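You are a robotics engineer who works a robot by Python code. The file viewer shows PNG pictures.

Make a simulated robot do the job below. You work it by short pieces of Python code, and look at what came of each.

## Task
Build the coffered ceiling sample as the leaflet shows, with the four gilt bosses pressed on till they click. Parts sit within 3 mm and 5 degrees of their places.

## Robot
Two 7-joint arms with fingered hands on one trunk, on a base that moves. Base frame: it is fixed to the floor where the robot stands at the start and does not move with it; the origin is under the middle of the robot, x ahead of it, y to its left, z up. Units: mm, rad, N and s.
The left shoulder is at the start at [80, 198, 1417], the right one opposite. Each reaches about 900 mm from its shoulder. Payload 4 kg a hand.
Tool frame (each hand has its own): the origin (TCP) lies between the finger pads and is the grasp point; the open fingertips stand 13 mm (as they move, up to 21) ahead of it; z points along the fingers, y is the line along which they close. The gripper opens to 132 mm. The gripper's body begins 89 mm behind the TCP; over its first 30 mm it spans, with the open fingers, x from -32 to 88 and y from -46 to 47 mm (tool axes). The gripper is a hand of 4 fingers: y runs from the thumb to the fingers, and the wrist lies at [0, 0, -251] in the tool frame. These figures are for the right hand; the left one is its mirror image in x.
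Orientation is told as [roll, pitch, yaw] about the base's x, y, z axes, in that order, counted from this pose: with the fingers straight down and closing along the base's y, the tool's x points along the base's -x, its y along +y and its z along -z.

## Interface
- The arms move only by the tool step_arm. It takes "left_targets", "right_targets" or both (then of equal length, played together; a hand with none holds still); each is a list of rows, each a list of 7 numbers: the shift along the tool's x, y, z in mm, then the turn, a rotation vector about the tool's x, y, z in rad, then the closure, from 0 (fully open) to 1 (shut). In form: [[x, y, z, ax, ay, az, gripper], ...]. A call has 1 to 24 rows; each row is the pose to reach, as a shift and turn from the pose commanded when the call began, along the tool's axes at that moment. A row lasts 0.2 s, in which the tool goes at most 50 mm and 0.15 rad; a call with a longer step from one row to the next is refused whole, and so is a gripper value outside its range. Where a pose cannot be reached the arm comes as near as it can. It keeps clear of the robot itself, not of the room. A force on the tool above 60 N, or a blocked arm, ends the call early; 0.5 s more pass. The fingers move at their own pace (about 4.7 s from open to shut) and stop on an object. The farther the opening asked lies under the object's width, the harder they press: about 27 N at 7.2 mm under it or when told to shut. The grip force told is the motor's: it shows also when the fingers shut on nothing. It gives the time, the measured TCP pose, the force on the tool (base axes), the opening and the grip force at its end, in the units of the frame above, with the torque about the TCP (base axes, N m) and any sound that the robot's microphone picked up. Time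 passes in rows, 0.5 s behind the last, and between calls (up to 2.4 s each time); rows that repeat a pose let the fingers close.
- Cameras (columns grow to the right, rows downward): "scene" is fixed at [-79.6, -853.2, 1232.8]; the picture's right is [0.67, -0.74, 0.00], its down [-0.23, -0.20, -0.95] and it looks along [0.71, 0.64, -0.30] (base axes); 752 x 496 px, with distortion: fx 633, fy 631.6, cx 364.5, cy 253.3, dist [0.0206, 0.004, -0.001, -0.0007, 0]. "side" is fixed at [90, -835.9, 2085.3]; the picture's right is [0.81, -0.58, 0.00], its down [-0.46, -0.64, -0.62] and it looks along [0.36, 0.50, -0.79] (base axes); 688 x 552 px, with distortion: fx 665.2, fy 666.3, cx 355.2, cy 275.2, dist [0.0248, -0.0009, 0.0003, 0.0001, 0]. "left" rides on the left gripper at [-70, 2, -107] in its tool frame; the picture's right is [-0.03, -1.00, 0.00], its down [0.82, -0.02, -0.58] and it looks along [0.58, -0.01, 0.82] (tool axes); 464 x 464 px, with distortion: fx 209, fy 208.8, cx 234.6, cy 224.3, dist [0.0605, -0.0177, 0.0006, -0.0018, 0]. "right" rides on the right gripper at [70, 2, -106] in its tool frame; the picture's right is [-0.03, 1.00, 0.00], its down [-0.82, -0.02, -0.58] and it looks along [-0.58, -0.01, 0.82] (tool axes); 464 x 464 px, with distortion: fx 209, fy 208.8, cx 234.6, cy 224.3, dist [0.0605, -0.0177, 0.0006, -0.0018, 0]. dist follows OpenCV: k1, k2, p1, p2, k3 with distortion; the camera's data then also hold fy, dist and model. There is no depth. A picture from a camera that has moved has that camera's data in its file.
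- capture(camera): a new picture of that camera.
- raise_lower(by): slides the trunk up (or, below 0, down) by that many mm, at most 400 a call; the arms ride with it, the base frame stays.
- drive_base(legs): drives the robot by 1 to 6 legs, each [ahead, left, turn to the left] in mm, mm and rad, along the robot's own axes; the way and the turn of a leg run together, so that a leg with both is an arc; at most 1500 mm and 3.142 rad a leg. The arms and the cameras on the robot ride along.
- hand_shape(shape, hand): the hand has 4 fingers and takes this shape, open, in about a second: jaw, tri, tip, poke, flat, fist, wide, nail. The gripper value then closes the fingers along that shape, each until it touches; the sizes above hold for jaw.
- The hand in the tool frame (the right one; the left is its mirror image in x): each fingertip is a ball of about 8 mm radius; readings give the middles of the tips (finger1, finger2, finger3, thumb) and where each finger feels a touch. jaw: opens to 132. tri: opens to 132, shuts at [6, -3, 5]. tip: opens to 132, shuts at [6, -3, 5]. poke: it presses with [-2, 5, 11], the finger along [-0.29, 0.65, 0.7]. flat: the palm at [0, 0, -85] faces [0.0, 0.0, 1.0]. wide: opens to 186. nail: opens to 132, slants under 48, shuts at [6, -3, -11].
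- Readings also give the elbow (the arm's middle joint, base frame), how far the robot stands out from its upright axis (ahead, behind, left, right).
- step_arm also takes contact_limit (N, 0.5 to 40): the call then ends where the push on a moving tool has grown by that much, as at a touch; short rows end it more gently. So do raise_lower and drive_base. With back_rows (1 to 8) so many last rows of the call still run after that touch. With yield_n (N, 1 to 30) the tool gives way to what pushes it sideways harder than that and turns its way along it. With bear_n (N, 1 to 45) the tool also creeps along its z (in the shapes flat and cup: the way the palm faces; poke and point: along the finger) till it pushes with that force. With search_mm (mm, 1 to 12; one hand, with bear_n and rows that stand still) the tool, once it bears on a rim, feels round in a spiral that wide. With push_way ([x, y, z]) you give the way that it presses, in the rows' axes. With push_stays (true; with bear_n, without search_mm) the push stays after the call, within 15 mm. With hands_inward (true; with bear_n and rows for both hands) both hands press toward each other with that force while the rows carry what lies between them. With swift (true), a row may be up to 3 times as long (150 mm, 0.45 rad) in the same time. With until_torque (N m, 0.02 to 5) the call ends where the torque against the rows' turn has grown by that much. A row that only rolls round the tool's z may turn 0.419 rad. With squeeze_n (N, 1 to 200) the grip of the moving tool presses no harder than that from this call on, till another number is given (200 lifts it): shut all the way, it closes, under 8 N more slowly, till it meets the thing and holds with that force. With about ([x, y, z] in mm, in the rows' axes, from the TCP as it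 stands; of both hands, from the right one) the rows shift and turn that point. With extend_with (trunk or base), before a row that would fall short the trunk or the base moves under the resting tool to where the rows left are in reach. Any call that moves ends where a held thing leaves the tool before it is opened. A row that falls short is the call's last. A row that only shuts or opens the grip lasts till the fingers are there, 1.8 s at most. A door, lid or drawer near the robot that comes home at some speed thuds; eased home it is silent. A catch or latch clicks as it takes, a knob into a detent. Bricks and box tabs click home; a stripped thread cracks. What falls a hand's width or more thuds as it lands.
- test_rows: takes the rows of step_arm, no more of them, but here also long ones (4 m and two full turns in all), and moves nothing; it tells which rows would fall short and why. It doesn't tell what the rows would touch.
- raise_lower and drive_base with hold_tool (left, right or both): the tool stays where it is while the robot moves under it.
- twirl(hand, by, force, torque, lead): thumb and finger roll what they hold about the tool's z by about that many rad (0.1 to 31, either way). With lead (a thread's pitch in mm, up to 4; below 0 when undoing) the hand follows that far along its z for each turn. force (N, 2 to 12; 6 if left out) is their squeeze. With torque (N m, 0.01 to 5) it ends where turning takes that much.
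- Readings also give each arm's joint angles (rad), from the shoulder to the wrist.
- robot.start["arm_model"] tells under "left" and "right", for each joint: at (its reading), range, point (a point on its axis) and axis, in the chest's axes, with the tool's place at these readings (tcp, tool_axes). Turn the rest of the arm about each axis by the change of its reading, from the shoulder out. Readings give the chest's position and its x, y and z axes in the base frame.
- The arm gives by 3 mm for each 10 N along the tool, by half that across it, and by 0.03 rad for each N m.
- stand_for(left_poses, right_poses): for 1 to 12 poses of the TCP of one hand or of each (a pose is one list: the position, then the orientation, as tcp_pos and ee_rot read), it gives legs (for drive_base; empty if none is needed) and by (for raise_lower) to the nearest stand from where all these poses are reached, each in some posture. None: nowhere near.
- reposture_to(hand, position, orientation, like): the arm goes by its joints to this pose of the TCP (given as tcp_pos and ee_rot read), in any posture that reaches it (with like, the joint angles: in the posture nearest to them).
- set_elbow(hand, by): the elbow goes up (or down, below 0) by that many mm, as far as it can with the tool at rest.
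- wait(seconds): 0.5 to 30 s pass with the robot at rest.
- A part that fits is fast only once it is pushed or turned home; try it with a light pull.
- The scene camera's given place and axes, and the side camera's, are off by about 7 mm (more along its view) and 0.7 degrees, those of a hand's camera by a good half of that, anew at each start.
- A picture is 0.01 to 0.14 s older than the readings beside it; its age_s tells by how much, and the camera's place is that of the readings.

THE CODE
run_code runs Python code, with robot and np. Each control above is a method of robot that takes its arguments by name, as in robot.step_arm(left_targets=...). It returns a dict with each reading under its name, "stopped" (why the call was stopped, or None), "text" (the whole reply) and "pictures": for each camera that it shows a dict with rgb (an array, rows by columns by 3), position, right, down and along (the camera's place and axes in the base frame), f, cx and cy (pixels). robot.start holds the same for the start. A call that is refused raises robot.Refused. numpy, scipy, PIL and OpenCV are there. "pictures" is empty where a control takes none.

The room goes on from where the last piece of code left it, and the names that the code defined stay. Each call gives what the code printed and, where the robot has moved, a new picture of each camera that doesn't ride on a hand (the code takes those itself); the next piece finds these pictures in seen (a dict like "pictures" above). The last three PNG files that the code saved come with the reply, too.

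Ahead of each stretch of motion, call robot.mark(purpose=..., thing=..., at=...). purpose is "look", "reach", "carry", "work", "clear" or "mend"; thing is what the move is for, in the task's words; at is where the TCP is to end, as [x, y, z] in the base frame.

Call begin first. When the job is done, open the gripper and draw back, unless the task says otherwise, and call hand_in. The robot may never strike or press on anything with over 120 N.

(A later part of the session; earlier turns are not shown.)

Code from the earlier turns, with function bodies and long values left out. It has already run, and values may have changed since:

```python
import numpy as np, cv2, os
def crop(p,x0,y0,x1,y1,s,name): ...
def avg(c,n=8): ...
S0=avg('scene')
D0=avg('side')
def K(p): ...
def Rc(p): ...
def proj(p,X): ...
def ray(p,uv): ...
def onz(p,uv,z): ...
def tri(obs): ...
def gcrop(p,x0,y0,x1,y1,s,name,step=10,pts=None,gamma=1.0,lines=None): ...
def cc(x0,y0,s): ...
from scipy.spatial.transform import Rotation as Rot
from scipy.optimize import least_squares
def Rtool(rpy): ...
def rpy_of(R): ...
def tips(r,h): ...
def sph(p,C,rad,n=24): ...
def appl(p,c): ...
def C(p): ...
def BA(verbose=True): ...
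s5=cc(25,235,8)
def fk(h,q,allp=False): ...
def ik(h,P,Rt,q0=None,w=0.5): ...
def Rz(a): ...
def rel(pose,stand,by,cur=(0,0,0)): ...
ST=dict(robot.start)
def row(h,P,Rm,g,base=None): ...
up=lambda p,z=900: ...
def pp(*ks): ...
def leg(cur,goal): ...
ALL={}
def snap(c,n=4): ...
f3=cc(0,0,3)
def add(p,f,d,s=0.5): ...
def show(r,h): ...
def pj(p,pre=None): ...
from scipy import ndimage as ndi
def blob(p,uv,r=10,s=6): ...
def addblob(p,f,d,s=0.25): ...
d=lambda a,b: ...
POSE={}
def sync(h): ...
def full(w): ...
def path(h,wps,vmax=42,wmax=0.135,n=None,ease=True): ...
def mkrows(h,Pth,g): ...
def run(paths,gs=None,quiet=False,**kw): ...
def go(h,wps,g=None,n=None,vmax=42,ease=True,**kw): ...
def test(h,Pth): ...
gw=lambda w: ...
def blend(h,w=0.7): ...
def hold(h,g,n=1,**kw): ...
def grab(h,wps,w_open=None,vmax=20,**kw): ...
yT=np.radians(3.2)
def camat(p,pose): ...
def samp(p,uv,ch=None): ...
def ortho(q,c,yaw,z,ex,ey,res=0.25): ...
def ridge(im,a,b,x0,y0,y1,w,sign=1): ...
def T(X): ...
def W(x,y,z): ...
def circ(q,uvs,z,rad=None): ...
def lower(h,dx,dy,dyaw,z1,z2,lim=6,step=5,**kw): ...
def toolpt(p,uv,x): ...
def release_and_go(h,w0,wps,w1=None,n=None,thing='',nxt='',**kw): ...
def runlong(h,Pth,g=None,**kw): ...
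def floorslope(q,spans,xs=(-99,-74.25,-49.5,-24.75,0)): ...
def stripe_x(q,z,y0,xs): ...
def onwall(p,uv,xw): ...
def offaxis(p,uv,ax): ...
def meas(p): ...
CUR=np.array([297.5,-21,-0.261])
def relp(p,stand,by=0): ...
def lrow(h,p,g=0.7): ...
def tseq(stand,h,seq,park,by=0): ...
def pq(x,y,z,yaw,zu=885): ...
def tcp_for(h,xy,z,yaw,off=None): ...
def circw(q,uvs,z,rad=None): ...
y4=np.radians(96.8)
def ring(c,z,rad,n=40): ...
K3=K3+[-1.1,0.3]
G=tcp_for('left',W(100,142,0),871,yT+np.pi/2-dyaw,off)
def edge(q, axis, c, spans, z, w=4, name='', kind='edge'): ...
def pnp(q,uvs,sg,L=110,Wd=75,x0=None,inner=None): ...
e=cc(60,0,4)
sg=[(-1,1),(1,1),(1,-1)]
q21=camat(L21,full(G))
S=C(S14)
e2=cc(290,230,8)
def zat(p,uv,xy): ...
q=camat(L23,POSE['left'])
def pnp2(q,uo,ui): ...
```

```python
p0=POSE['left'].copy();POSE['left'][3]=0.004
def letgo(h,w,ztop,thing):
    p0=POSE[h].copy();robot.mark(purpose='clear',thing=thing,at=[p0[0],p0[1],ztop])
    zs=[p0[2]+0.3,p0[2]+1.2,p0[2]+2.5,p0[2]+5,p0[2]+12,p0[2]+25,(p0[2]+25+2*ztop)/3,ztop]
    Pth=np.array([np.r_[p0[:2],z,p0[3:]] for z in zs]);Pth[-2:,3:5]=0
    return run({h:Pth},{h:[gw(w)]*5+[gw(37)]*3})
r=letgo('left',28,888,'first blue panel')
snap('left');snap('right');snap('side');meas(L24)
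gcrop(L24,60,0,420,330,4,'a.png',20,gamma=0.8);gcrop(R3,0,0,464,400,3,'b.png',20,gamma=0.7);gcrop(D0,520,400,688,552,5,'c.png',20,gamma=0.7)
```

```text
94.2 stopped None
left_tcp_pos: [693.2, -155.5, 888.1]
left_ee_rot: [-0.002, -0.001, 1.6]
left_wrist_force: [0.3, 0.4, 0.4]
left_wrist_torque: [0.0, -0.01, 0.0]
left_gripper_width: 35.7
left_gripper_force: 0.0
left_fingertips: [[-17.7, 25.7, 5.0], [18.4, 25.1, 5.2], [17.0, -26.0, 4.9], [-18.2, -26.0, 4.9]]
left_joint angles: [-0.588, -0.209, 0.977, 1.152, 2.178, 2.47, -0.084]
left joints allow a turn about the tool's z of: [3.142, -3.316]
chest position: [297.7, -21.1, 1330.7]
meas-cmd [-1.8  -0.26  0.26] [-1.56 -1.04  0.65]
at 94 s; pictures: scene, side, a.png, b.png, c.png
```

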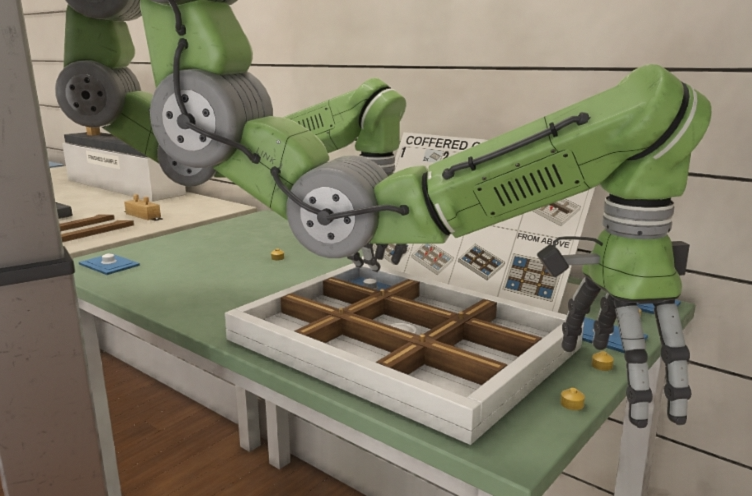

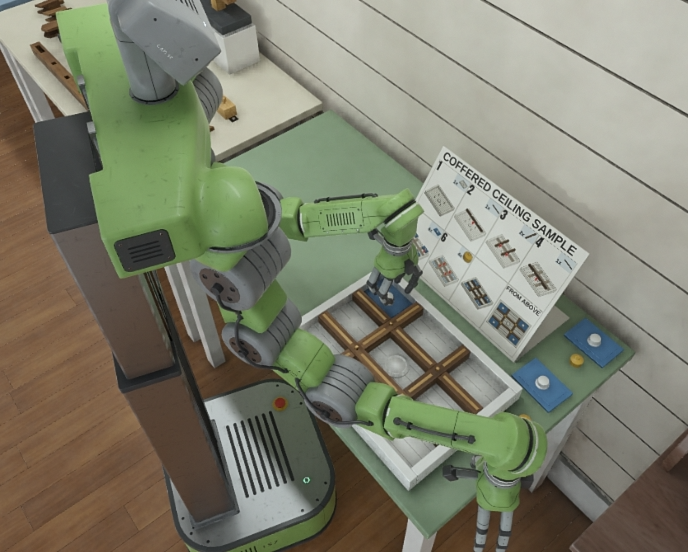

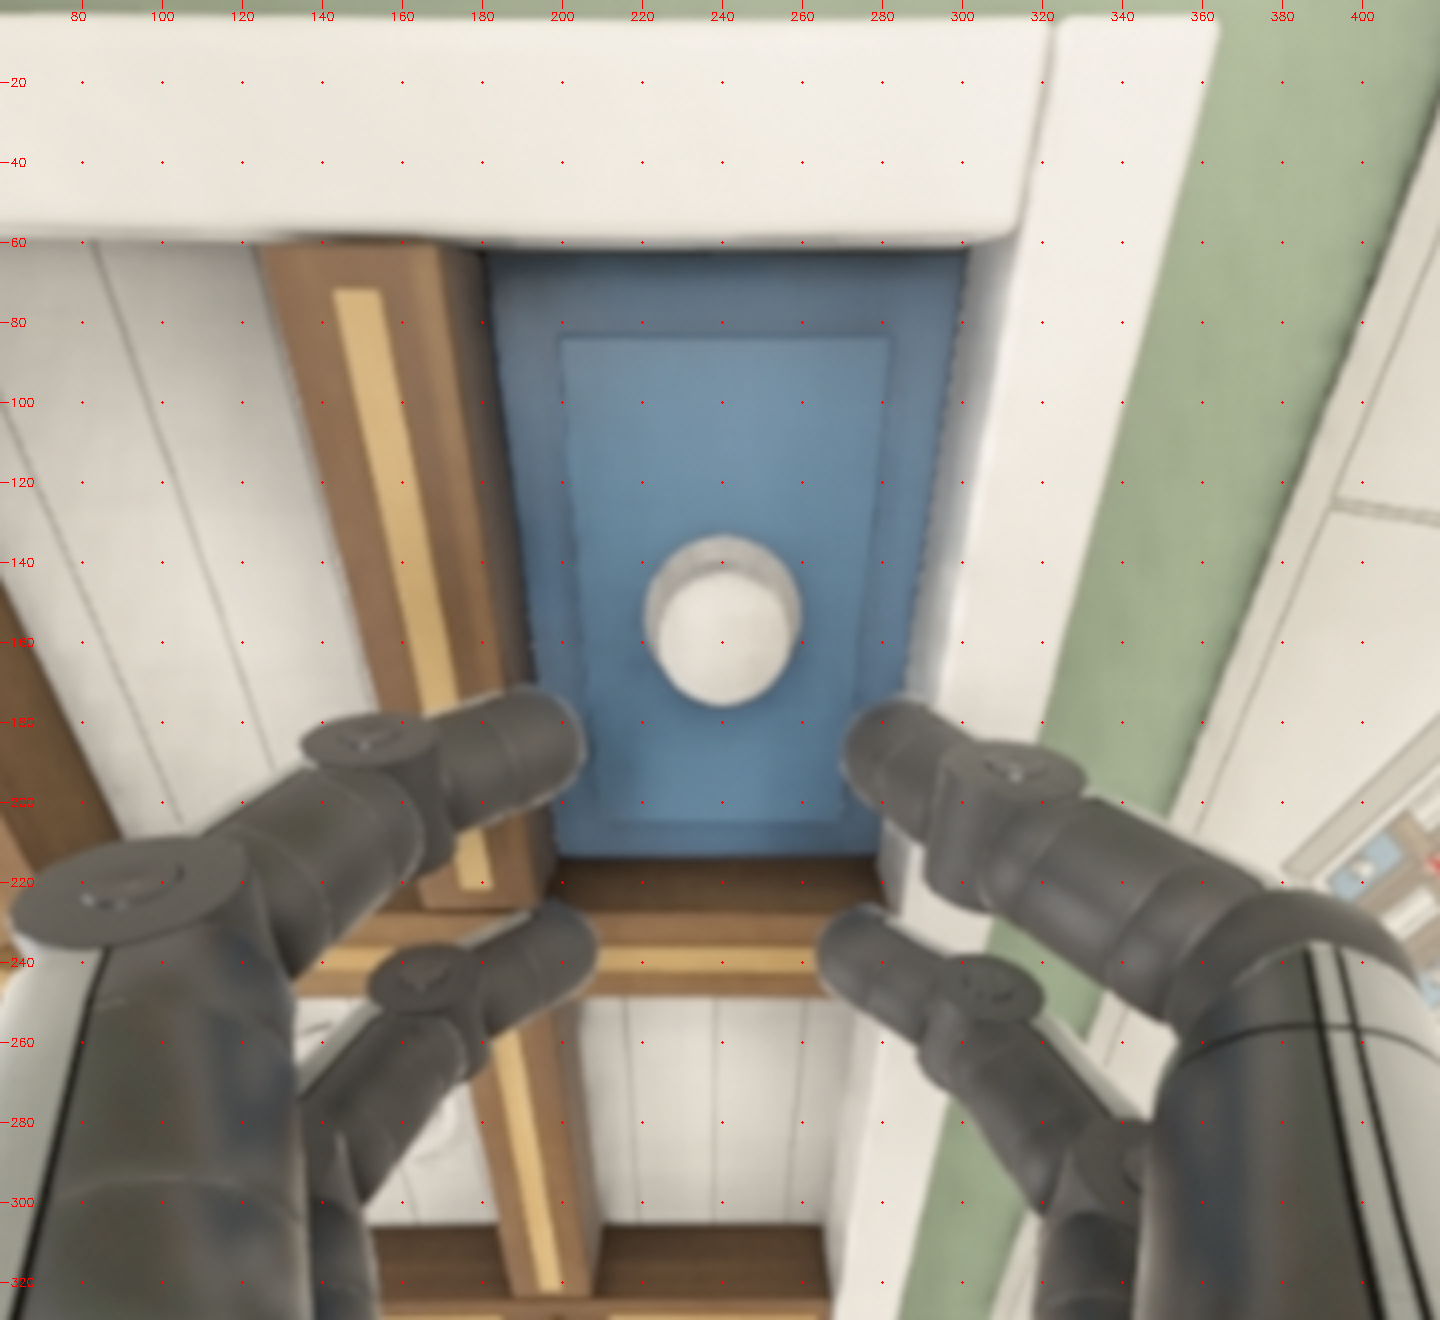

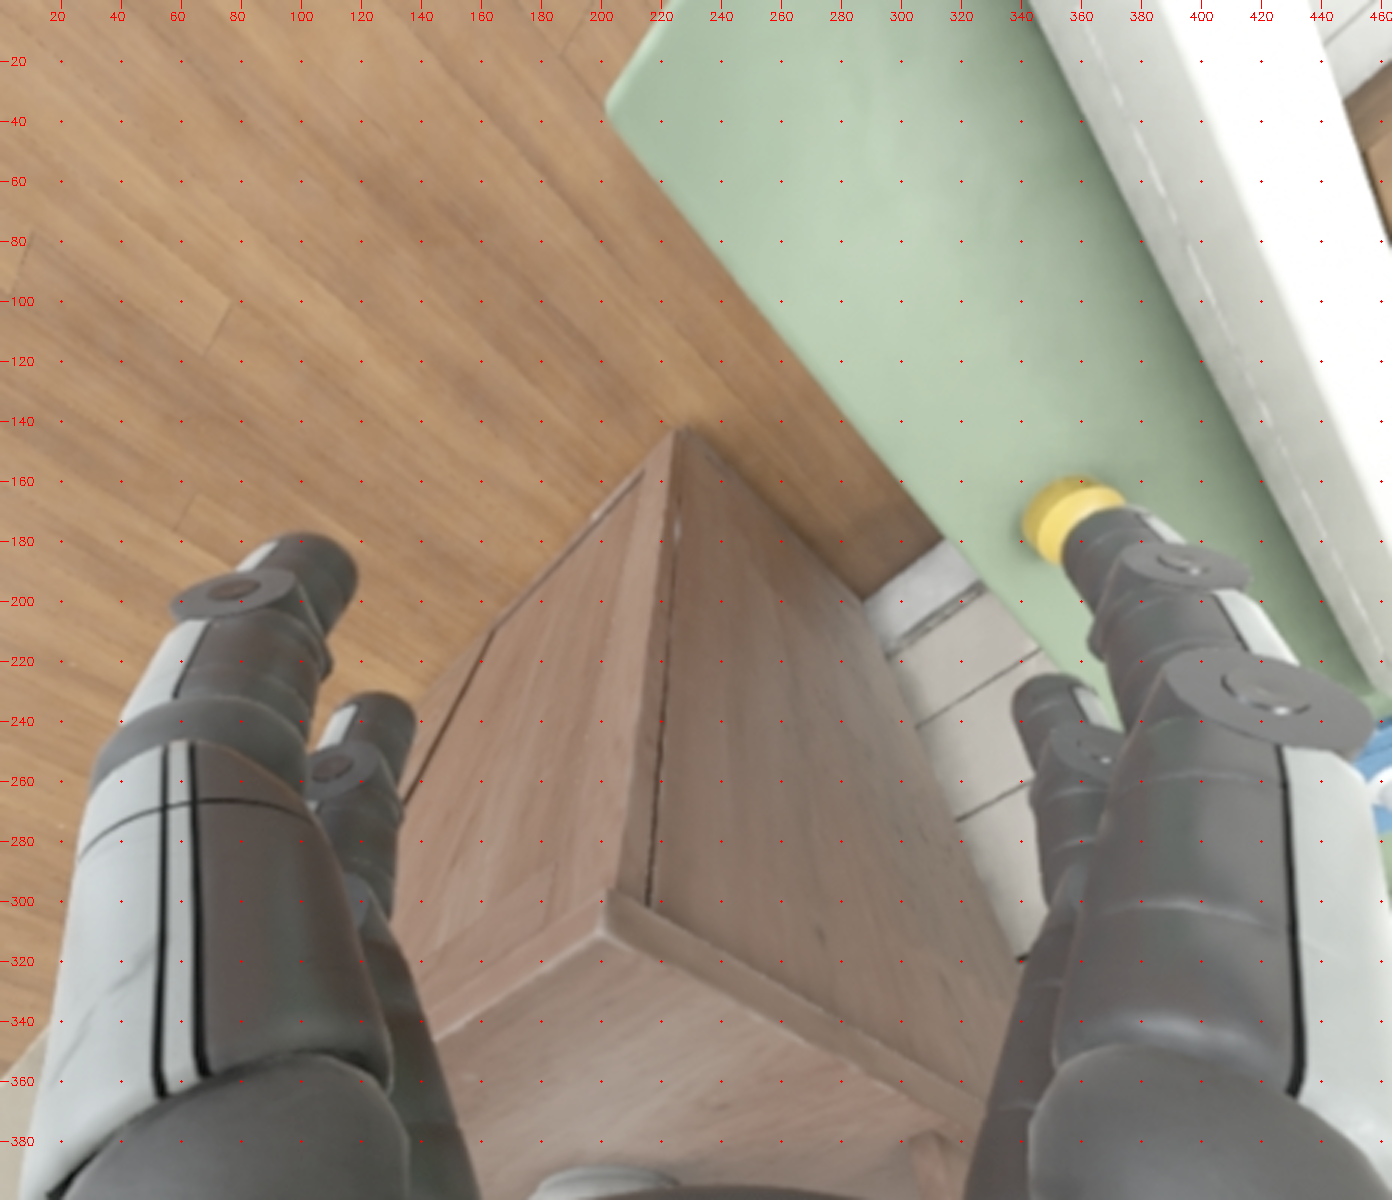

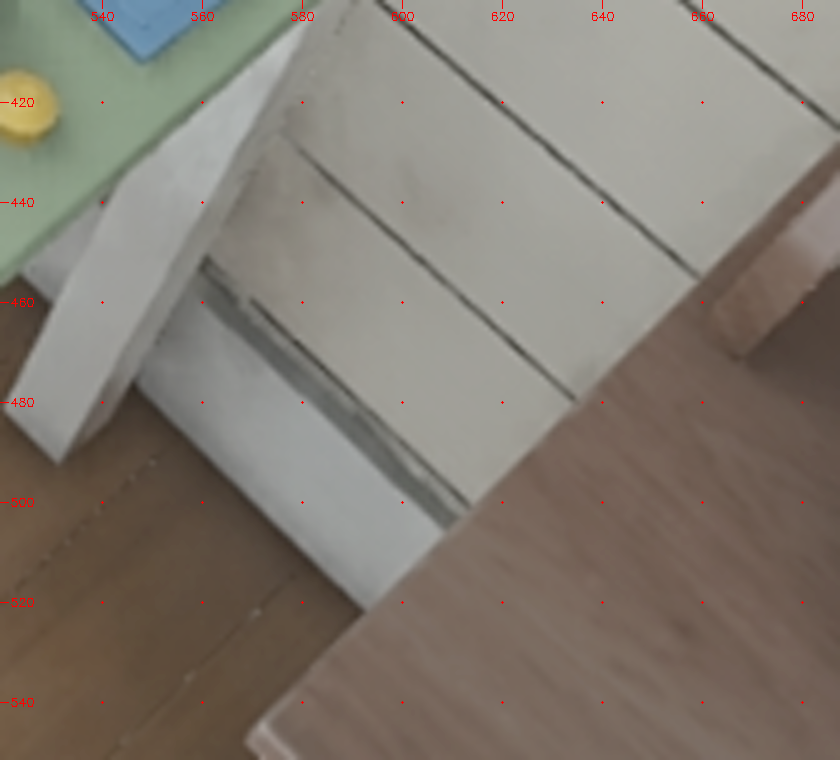

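```python
q=camat(L24,POSE['left']);sg4=[(-1,1),(1,1),(1,-1),(-1,-1)]
print(pnp(q,[e(487,252),e(967,251),e(876,857),e(557,858)],sg4))
print('dresser',tri([(C(R3),f3(601,931)),(C(D0),cc(520,400,5)(258,730))]))
ST2=np.array([345,-205,0.1])
def tostand(p,a,b):
    xy=Rz(b[2]-a[2])@(np.array(p[:2])-a[:2])+b[:2];return np.r_[xy,p[2:5],p[5]+b[2]-a[2]]
tseq(ST2,'left',[(700,100,885,1.7),(620,310,885,1.7)]+pq(479,397,820,1.7)+[(620,310,885,1.7),(660,50,885,1.7)]+pq(496,-164,842,1.7)+[(745,183,885,1.7)],None)
Rp=tostand(full((790,-575,900,-1.535)),ST2,CUR);print(Rp)
robot.mark(purpose='reach',thing='blue panel at the far right',at=list(Rp[:3]))
r=go('right',[Rp],g=gw(37),n=12)
robot.mark(purpose='reach',thing='blue panel at the far right',at=[790,-575,900])
def drive(goal):
    global CUR
    r=robot.drive_base(legs=[leg(CUR,goal)]);ST.update(r)
    ax=np.array(r['chest axes'])[0];new=np.r_[r['chest position'][:2],np.arctan2(ax[1],ax[0])];print(r['stopped'],new,r['robot x, y, heading'])
    for h in POSE: POSE[h]=tostand(POSE[h],CUR,new)
    CUR=new
    for h in POSE:
        p=snap(h);m=meas(p);POSE[h]=POSE[h]+0.6*(m-POSE[h]);print(h,p['id'],POSE[h])
drive(ST2)
```

```text
(array([ 99.91, 141.87, 825.97]), array([-1.25,  0.4 , -0.29]), array([-0.2 , -0.24, -0.12,  0.36,  0.51,  0.06, -0.01, -0.25,  0.14]))
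dresser (array([ 605.42, -771.26,  880.37]), [array([-0.6, -0.4]), array([ 0.2, -0.4])])
left ['every row is in reach']
[ 583.13 -524.33  900.      0.      0.     -1.9 ]
96.9 stopped None
right_tcp_pos: [584.7, -524.3, 899.6]
right_ee_rot: [-0.003, -0.002, -1.895]
right_wrist_force: [-0.5, 0.5, -0.6]
right_wrist_torque: [0.01, 0.01, 0.0]
right_gripper_width: 36.1
right_gripper_force: 0.2
right_fingertips: [[17.9, 25.8, 5.3], [-18.6, 25.6, 4.7], [-18.0, -26.5, 4.7], [18.4, -25.8, 5.5]]
right_joint angles: [0.579, -0.049, 0.569, 1.546, 1.827, 2.88, 1.309]
right joints allow a turn about the tool's z of: [1.571, -4.887]
chest position: [296.8, -20.8, 1333.8]
None [ 346.2 -208.1    0.1] [343.2, -201.9, 0.101]
meas-cmd [-0.72  0.56 -0.5 ] [ 0.49 -2.72  1.09]
left L25 [ 764.88 -193.89  887.7     0.     -0.      1.96]
meas-cmd [ 1.29  1.12 -0.18] [-1.38  1.41 -3.57]
right R4 [ 791.73 -577.71  899.89   -0.      0.     -1.54]
at 99 s; pictures: scene, side
```

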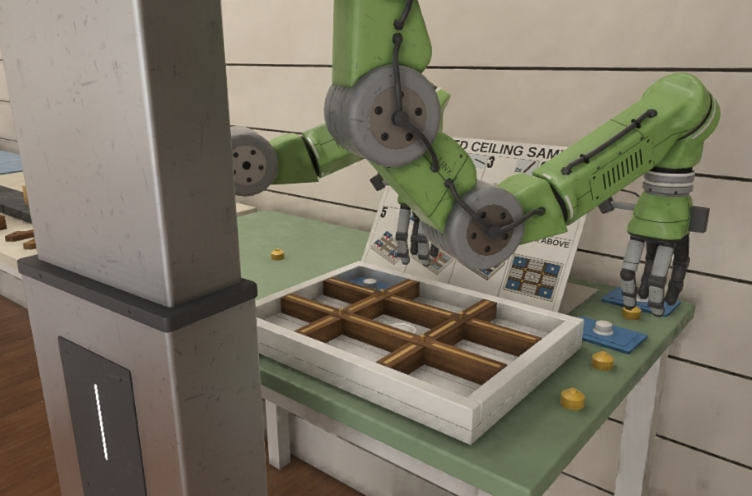

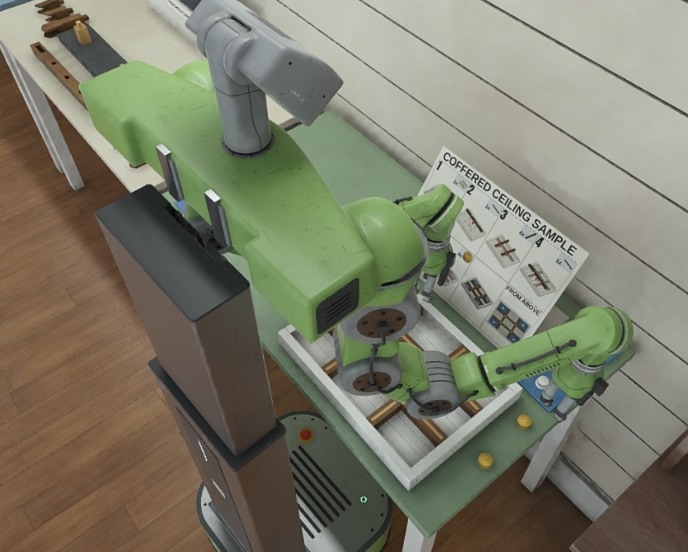

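```python
S=C(S0);cs=np.array([onz(S,s5(*u),805) for u in [(432,218),(655,305),(918,228)]]);print(cs,(cs[0]+cs[2])/2,onz(S,s5(663,163),821.8),np.degrees(np.arctan2(*(cs[0]-cs[1])[1::-1])))
K4=((cs[0]+cs[2])/2)[:2]-[0,2];y5=np.radians(94.5)
Hh=tcp_for('left',K4,842,y5)
Pth=path('left',[(690,90,888,1.85),(570,330,875,1.7),Hh])
if test('left',Pth):
    robot.mark(purpose='reach',thing='second blue panel',at=list(Hh[:3]))
    r=run({'left':Pth})
    snap('left');m=meas(L26);q=camat(L26,POSE['left'])
    gcrop(L26,80,30,400,300,4,'a.png',20,lines=[proj(q,ring(K4,822,12))])
```

```text
[[439.55 469.48 805.  ]
 [447.08 358.62 805.  ]
 [521.3  365.12 805.  ]] [480.42 417.3  805.  ] [479.86 417.53 821.8 ] 93.88703932779498
18 every row is in reach
104.1 stopped None
left_tcp_pos: [478.4, 398.8, 841.2]
left_ee_rot: [-0.001, 0.004, 1.646]
left_wrist_force: [0.1, -0.2, 1.1]
left_wrist_torque: [0.02, 0.0, 0.02]
left_gripper_width: 35.8
left_gripper_force: 0.1
left_fingertips: [[-17.7, 25.7, 5.0], [18.4, 25.1, 5.2], [17.0, -26.0, 4.9], [-18.2, -26.0, 4.9]]
left_joint angles: [1.285, -0.281, 1.098, 0.908, 2.405, 2.14, -2.047]
left joints allow a turn about the tool's z of: [1.047, -5.236]
chest position: [344.2, -205.0, 1332.1]
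meas-cmd [-2.71  2.02 -0.91] [-1.52  2.51 -1.89]
at 104 s; pictures: scene, side, a.png
```

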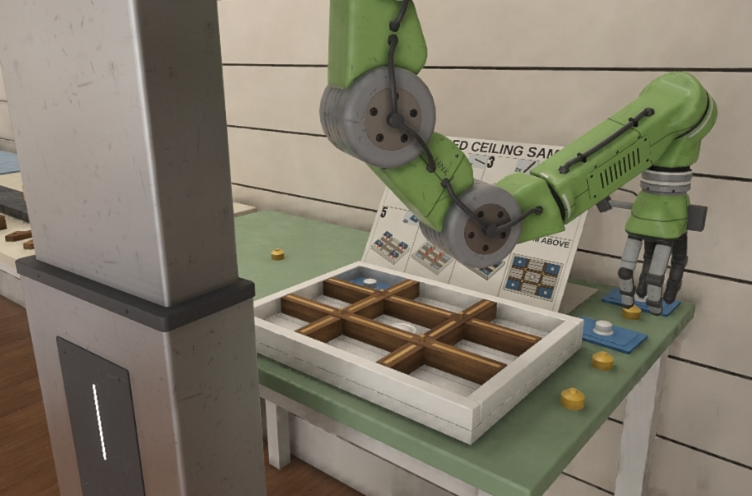

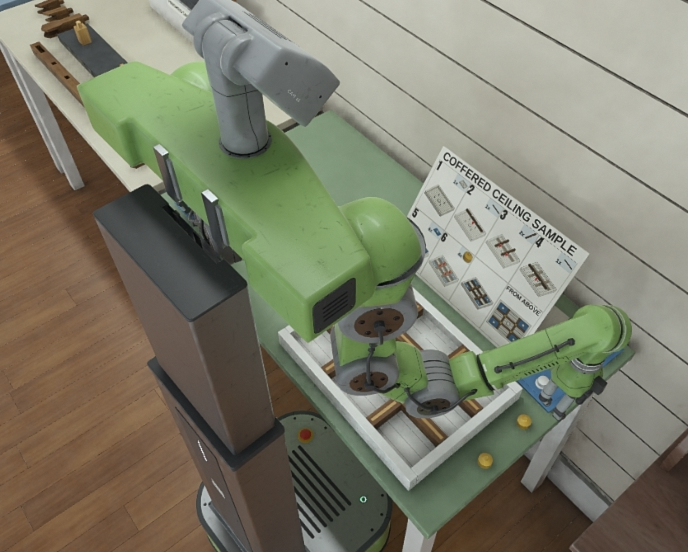

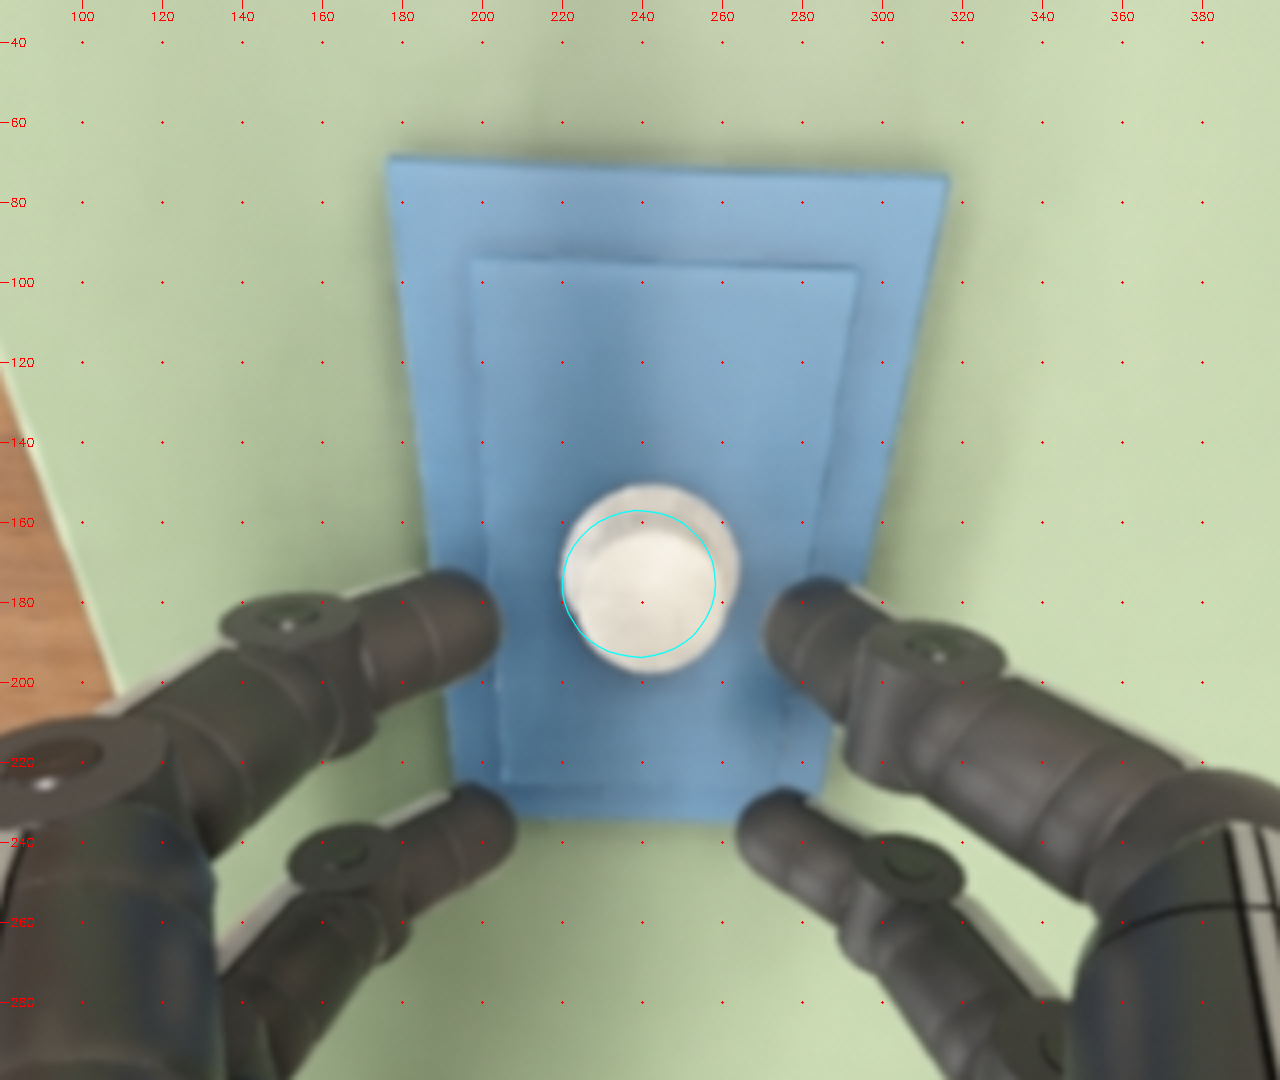

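```python
def fitpanel(q,x0,L=110,Wd=75,free=True,ws=(6,2.5,1.5),name=None,box=(80,30,400,300)):
    x=np.array(x0,float)
    Ps=[];Ns=[]
    for sx in(-1,1):
        for y in np.linspace(-L/2+3,L/2-3,36): Ps.append([sx*Wd/2,y,0]);Ns.append([sx,0,0])
        for xx in np.linspace(-Wd/2+3,Wd/2-3,28): Ps.append([xx,sx*L/2,0]);Ns.append([0,sx,0])
    Ps=np.array(Ps);Ns=np.array(Ns,float)
    wp=lambda x,Pl:Pl@Rot.from_euler('xyz',x[3:]).as_matrix().T+x[:3]
    im=q['rgb'].astype(np.float32);co=[ndi.spline_filter(im[...,k]) for k in range(3)]
    for w in ws:
        t=np.arange(-w-1,w+1.01,0.1)
        A=Ps[:,None]+t[None,:,None]*Ns[:,None];uv=proj(q,wp(x,A.reshape(-1,3))).reshape(len(Ps),len(t),2)
        v=np.stack([ndi.map_coordinates(c,[uv[...,1],uv[...,0]],prefilter=False,mode='nearest') for c in co],-1)
        bl=v[...,2]-v[...,0];g=-ndi.gaussian_filter1d(bl,3,axis=1,order=1,mode='nearest');g[:,:10]=0;g[:,-10:]=0
        i=g.argmax(1);ar=np.arange(len(Ps));ins=bl[ar,i-10];outs=v[ar,i+10]
        ok=(ins>22)&(bl[ar,i+10]<ins*0.45)&(uv[ar,i].min(1)>1)
        ok&=~((uv[ar,i,1]>168)&(np.abs(outs[:,0]-outs[:,2])<22)&(outs.mean(1)<115))
        U=uv[ar,i][ok];rays=np.array([ray(q,u) for u in U])
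        def f(xx):
            Rm=Rot.from_euler('xyz',xx[3:]).as_matrix();o=(q['position']-xx[:3])@Rm;dd=rays@Rm;X=o-dd*(o[2]/dd[:,2])[:,None]
            pr=(xx[2:5]-np.array(x0[2:5]))*(np.array([0.02,3,3]) if free else np.array([30,3000,3000]))
            return np.r_[((X-Ps[ok])*Ns[ok]).sum(1),pr]
        s=least_squares(f,x,loss='cauchy' if w<5 else 'soft_l1',f_scale=0.3);x=s.x
    print('panel',x[:3],np.degrees(x[3:]),'n',[(int((Ns[ok]@n>0.5).sum())) for n in([1,0,0],[-1,0,0],[0,1,0],[0,-1,0])],'rms',np.median(np.abs(s.fun)).round(2))
    if name: gcrop(q,*box,4,name,20,pts=U,lines=[proj(q,wp(x,np.array([[-1,1,0],[1,1,0],[1,-1,0],[-1,-1,0],[-1,1,0]])*[Wd/2,L/2,0]))])
    return x
for p,ps,k,y in[(L19,full(tcp_for('left',K3-[-1.1,0.3],838,y4)),K3,y4),(L20,full(tcp_for('left',K3,821,y4)),K3,y4)]:
    fitpanel(camat(p,ps),[k[0],k[1],806,0,0,y-np.pi/2])
print('K3',K3)
x=fitpanel(q,[K4[0]+2,K4[1]-3,806,0,0,y5-np.pi/2],name='a.png')
x=fitpanel(q,[K4[0]+2,K4[1]-3,806,0,0,y5-np.pi/2],free=False)
if np.linalg.norm(x[:2]-K4-[2,-3])<2.5:
    K4=x[:2]+[0,-0.6];y5=x[5]+np.pi/2
    Hh=tcp_for('left',K4,821.5,y5,np.array([-18,-1,0]))
    robot.mark(purpose='reach',thing='second blue panel',at=list(Hh[:3]))
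    r=grab('left',[Hh],squeeze_n=16)
    snap('left');m=meas(L27);q=camat(L27,POSE['left']);x=fitpanel(q,x,name='b.png')
```

```text
panel [882.45 156.58 806.42] [ 0.3  -0.17  6.92] n [18, 25, 28, 18] rms 0.01
panel [883.81 157.38 806.48] [0.17 0.5  8.36] n [16, 20, 28, 0] rms 0.0
K3 [882.6 156.4]
panel [482.74 412.9  807.65] [0.31 0.4  4.36] n [25, 17, 28, 14] rms 0.02
panel [483.06 412.9  806.  ] [-0.   -0.    4.31] n [25, 18, 28, 14] rms 0.11
107.5 stopped None
left_tcp_pos: [482.3, 395.7, 822.6]
left_ee_rot: [-0.003, 0.002, 1.646]
left_wrist_force: [0.9, -0.2, 1.4]
left_mean force: [0.56, -0.26, 2.69]
left_wrist_torque: [0.05, -0.03, -0.02]
left_gripper_width: 12.0
left_gripper_force: 8.5
left_fingertips: [[-18.3, 17.5, 4.6], [18.6, 6.2, 3.6], [17.9, -4.2, 5.7], [-18.5, -17.3, 4.9]]
left_touch: [[-19.0, 11.7, 5.1], -, -, [-18.9, -12.5, 7.9]]
left_joint angles: [1.278, -0.276, 1.044, 0.916, 2.442, 2.075, -2.005]
left joints allow a turn about the tool's z of: [1.047, -5.061]
chest position: [344.3, -205.5, 1332.1]
meas-cmd [-1.84  1.66  1.4 ] [-2.66  2.35  0.25]
panel [480.3  413.78 806.32] [ 0.17 -1.02  4.06] n [20, 17, 28, 0] rms 0.0
at 107 s; pictures: scene, side, a.png, b.png
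```

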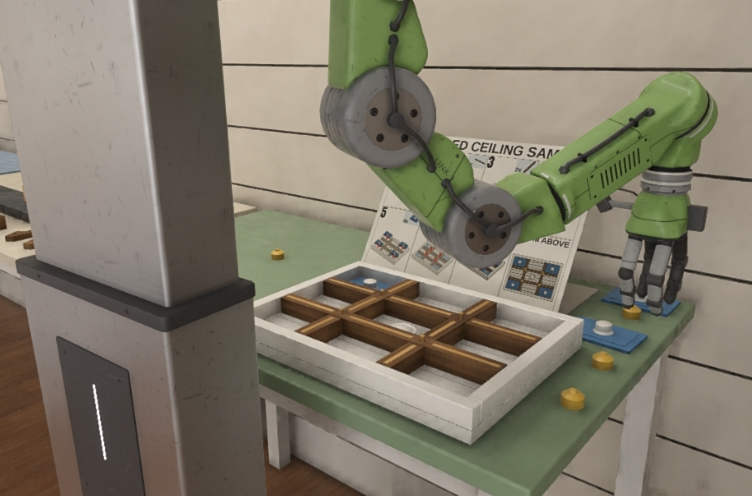

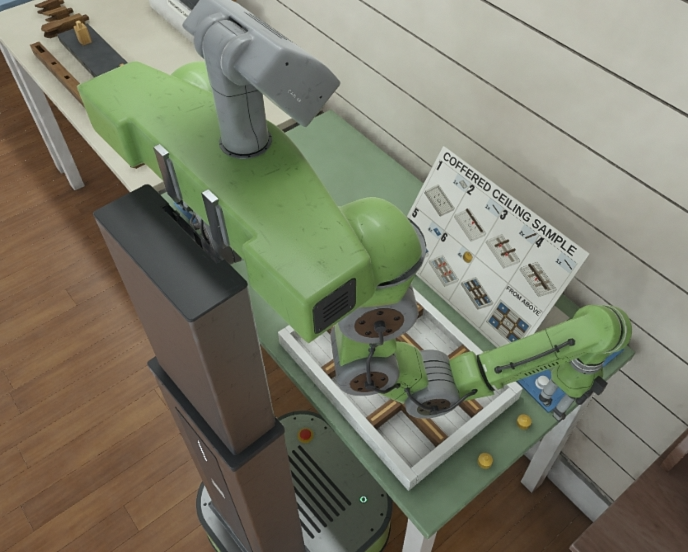

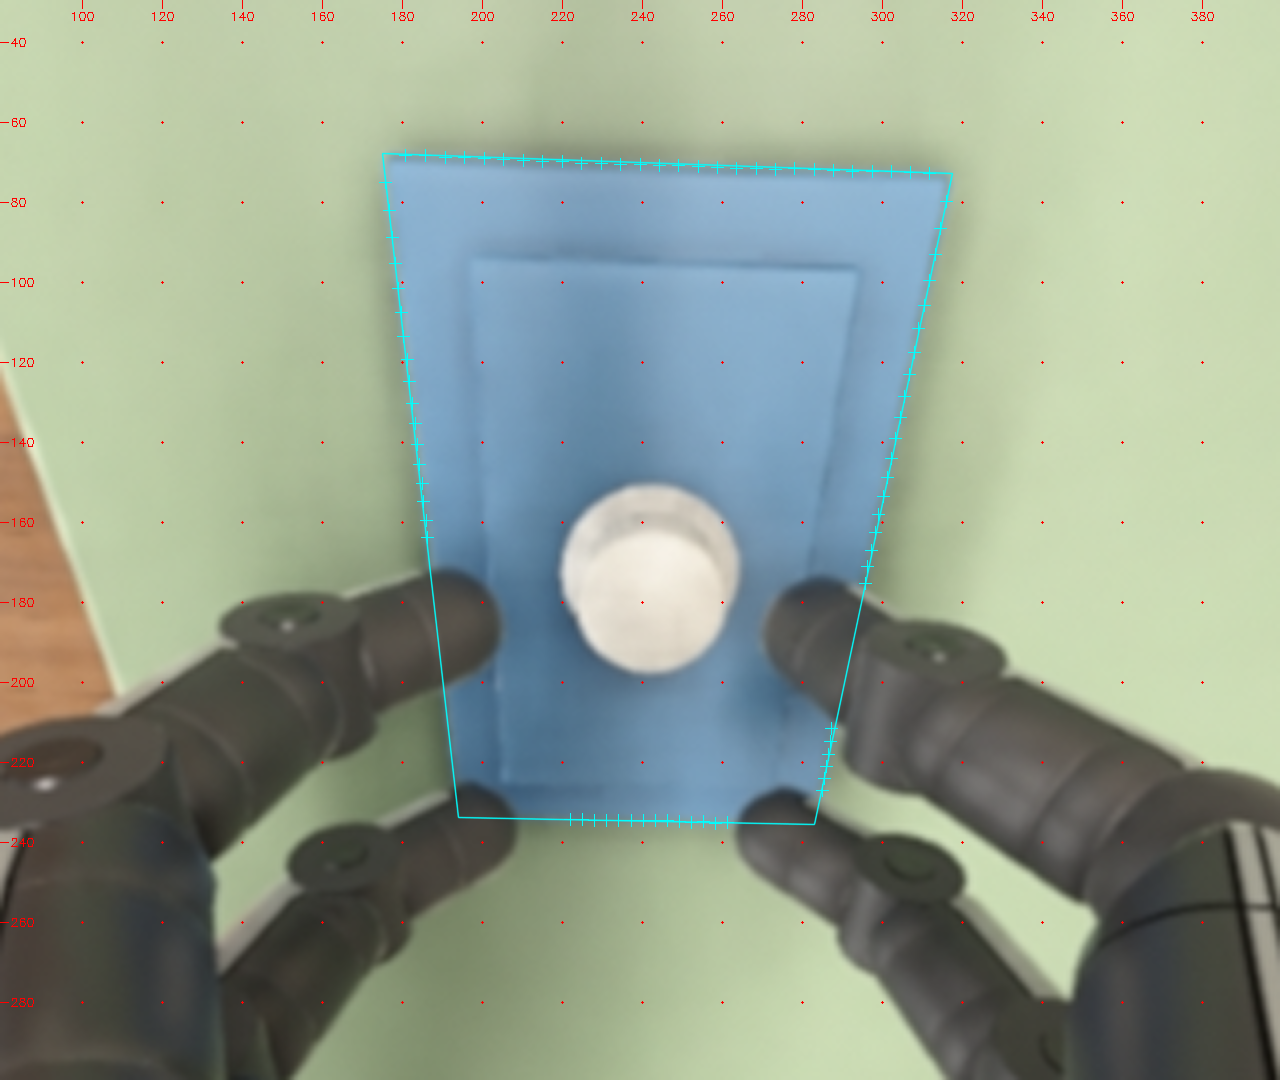

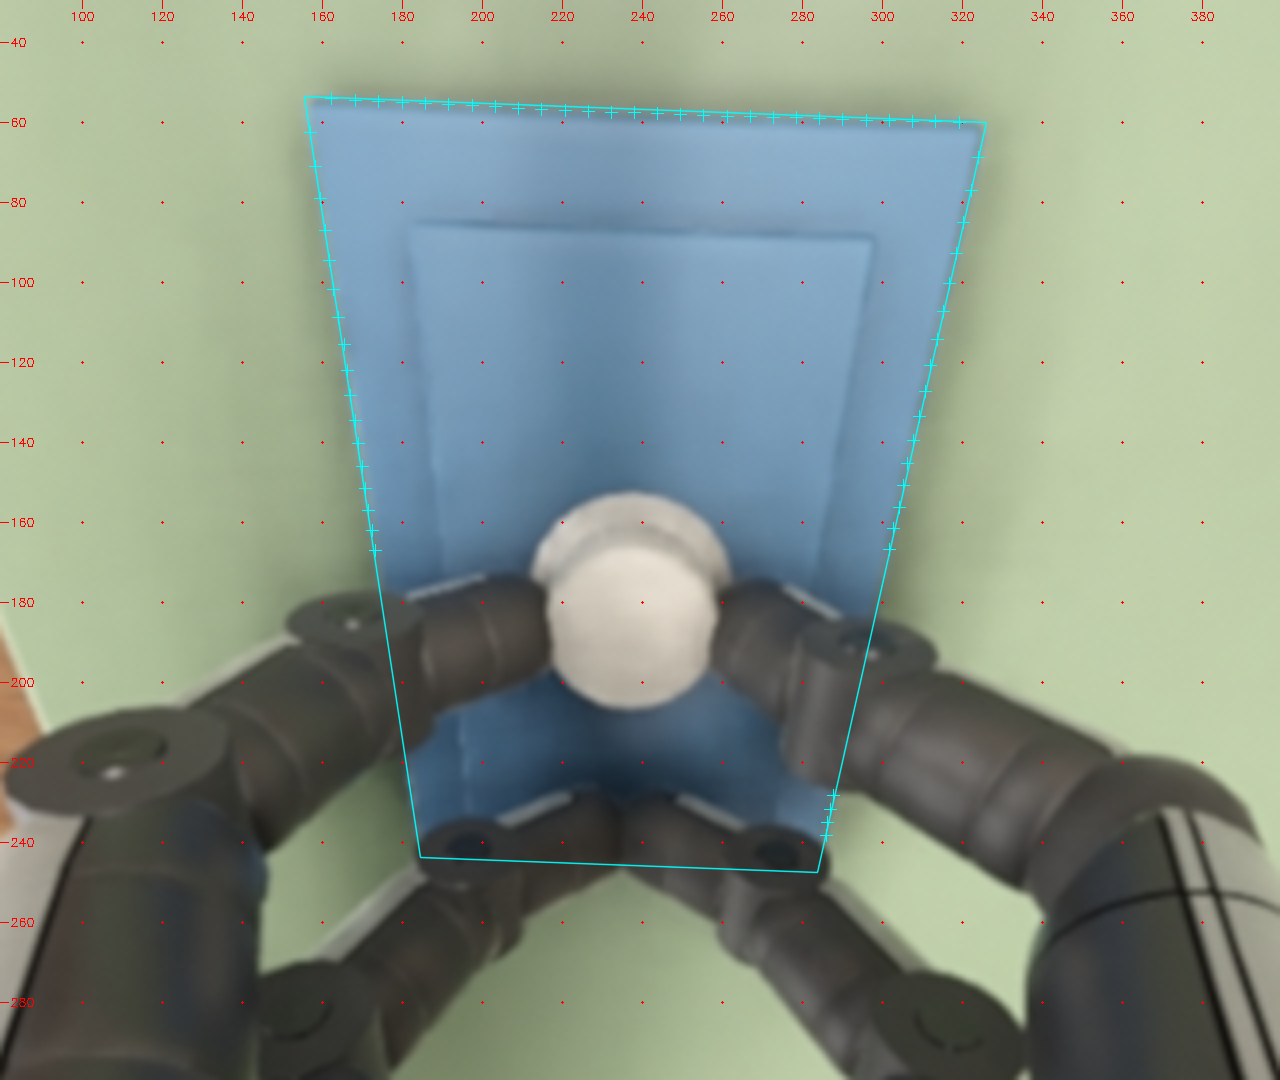

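```python
off=Rtool(POSE['left'][3:]).T@(x[:3]-POSE['left'][:3]);dyaw=x[5]+np.pi/2-POSE['left'][5];print(off,dyaw)
G=tcp_for('left',W(-100,141,0),870,yT+np.pi/2-dyaw,off);p0=POSE['left'].copy()
Pth=path('left',[(p0[0],p0[1],842,p0[5]),(610,300,880,p0[5]),(665,90,884,p0[5]),(G[0]+45,G[1]+35,884,G[3]),G],vmax=42)
if test('left',Pth):
    robot.mark(purpose='carry',thing='second blue panel',at=list(G[:3]))
    r=run({'left':Pth})
    snap('left');snap('scene');meas(L28);q=camat(L28,POSE['left'])
    x=fitpanel(q,np.r_[W(-100,141,855),0,0,yT],name='a.png',box=(60,0,420,330));print(T(x[:3]))
    gcrop(S17,240,250,400,350,8,'b.png',20)
    for z in(848,850):
        edge(q,'x',-50,[145,160,175,186,20,-10],z,7,'B stripe','ridge');edge(q,'x',-159,[130,150,180,205],z,name='rim out')
        edge(q,'y',217,[-150,-120,-90,-60,-30],z,4,name='rim out');edge(q,'y',61,[-115,-100,-85],z,name='D far edge')
```

```text
[-19.69   1.63  15.18] -0.004382226651194809
19 every row is in reach
110.2 stopped stopped in row 12 (right hand): the arm was blocked; the commanded pose is now the measured one
left_tcp_pos: [663.5, 117.5, 884.6]
left_ee_rot: [-0.003, -0.004, 1.649]
left_wrist_force: [0.5, 0.3, -0.5]
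left_wrist_torque: [0.0, -0.01, 0.02]
left_gripper_width: 12.1
left_gripper_force: 15.8
left_fingertips: [[-18.2, 16.8, 4.5], [18.6, 6.2, 3.6], [18.4, -4.5, 4.3], [-18.4, -16.8, 4.6]]
left_touch: [[-19.0, 11.7, 4.9], -, -, [-18.9, -10.8, 4.6]]
left_joint angles: [0.328, -0.761, 1.166, 1.506, 2.194, 2.45, -1.295]
left joints allow a turn about the tool's z of: [0.0, -4.538]
the left upper arm leant on something, up to 70 N
chest position: [344.4, -205.4, 1331.2]
hardest press of base, trunk or arm so far: 65 N
stops so far: 1
stopped in row 12 (right hand): the arm was blocked; the commanded pose is now the measured one
meas-cmd [-0.31  0.15  0.33] [0.23 0.97 1.3 ]
Traceback (most recent call last):
  File "code57", line 9, in <module>
    x=fitpanel(q,np.r_[W(-100,141,855),0,0,yT],name='a.png',box=(60,0,420,330));print(T(x[:3]))
  File "code56", line 24, in fitpanel
    s=least_squares(f,x,loss='cauchy' if w<5 else 'soft_l1',f_scale=0.3);x=s.x
  File "code56", line 21, in f
    Rm=Rot.from_euler('xyz',xx[3:]).as_matrix();o=(q['position']-xx[:3])@Rm;dd=rays@Rm;X=o-dd*(o[2]/dd[:,2])[:,None]
                                                                               ~~~~^~~
ValueError: matmul: Input operand 1 has a mismatch in its core dimension 0, with gufunc signature (n?,k),(k,m?)->(n?,m?) (size 3 is different from 0)
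at 110 s; hardest press of base, trunk or arm so far: 65 N; pictures: scene, side
```

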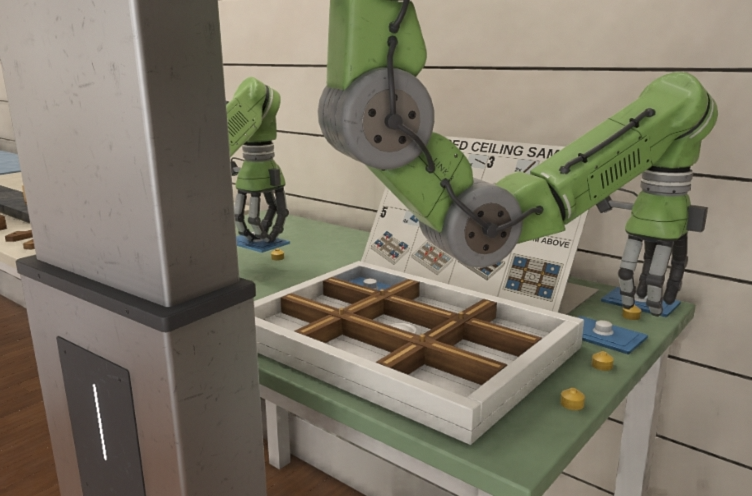

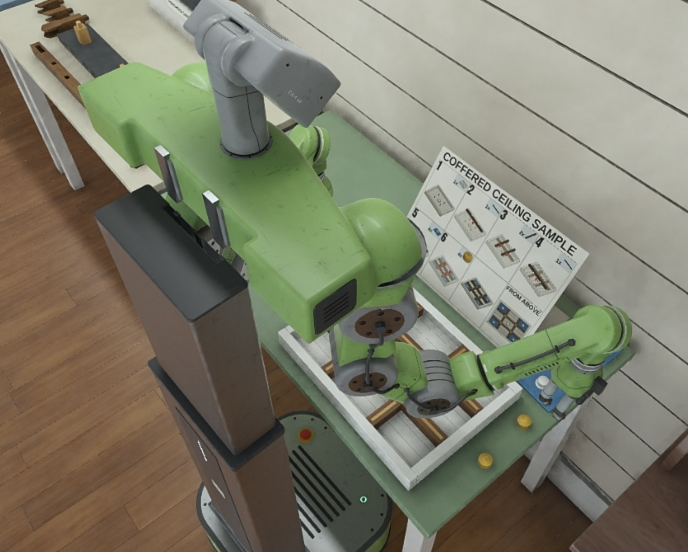

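```python
print(r['text'])
sync('right');POSE['right'][3:5]*=0.5;POSE['left'][3:5]*=0.7
snap('side');Dl=[p for k,p in ALL.items() if k[0]=='D'][-1];D=C(Dl);S=C(S17)
CUR=np.array([344.8,-205.6,0.1])
tor=lambda X:np.r_[Rz(-CUR[2])@(np.array(X[:2])-CUR[:2]),X[2]]
gcrop(Dl,80,170,320,470,4,'a.png',20,gamma=0.7);gcrop(S17,200,0,560,300,4,'b.png',20)
for z in(1250,1300,1350,1400): print(z,[tor(onz(D,u,z))[:2] for u in[(96,214),(152,184),(251,288),(194,320)]])
```

```text
time_s: 110.2
left_tcp_pos: [663.5, 117.5, 884.6]
left_ee_rot: [-0.003, -0.004, 1.649]
left_wrist_force: [0.5, 0.3, -0.5]
left_wrist_torque: [0.0, -0.01, 0.02]
left_gripper_width: 12.1
left_gripper_force: 15.8
left_shape: tri
left_fingertips: [[-18.2, 16.8, 4.5], [18.6, 6.2, 3.6], [18.4, -4.5, 4.3], [-18.4, -16.8, 4.6]]
left_touch: [[-19.0, 11.7, 4.9], -, -, [-18.9, -10.8, 4.6]]
left_joint angles: [0.328, -0.761, 1.166, 1.506, 2.194, 2.45, -1.295]
left_elbow: [388.7, -7.2, 1069.3]
right_tcp_pos: [790.1, -574.5, 901.6]
right_ee_rot: [0.001, 0.001, -1.54]
right_wrist_force: [-0.5, 0.2, -0.6]
right_wrist_torque: [0.01, 0.01, 0.03]
right_gripper_width: 36.1
right_gripper_force: 0.0
right_shape: jaw
right_fingertips: [[17.9, 25.8, 5.3], [-18.6, 25.6, 4.7], [-18.0, -26.5, 4.7], [18.4, -25.8, 5.5]]
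right_joint angles: [0.581, -0.075, 0.625, 1.513, 1.841, 2.866, 1.33]
right_elbow: [533.6, -440.1, 1041.7]
left joints allow a turn about the tool's z of: [0.0, -4.538]
the left upper arm leant on something, up to 70 N
trunk travel left (down, up): [-741.0, 99.0]
robot x, y, heading: [343.2, -201.8, 0.101]
stands out: [474.0, 275.0, 384.0, 465.0]
chest position: [344.4, -205.4, 1331.2]
chest axes: [[0.995, 0.0994, -0.0015], [-0.0994, 0.995, 0.0002], [0.0015, 0.0, 1.0]]
hardest press of base, trunk or arm so far: 65 N
stops so far: 1
stopped in row 12 (right hand): the arm was blocked; the commanded pose is now the measured one
1250 [array([-119.71,  286.3 ]), array([ -9.38, 287.08]), array([-15.44, -19.85]), array([-116.09,  -11.88])]
1300 [array([-131.43,  233.14]), array([-27.69, 233.87]), array([-33.39, -54.71]), array([-128.02,  -47.21])]
1350 [array([-143.14,  179.97]), array([-46.  , 180.66]), array([-51.34, -89.57]), array([-139.95,  -82.55])]
1400 [array([-154.85,  126.81]), array([-64.31, 127.46]), array([ -69.28, -124.42]), array([-151.88, -117.88])]
at 110 s; hardest press of base, trunk or arm so far: 65 N; pictures: a.png, b.png
```

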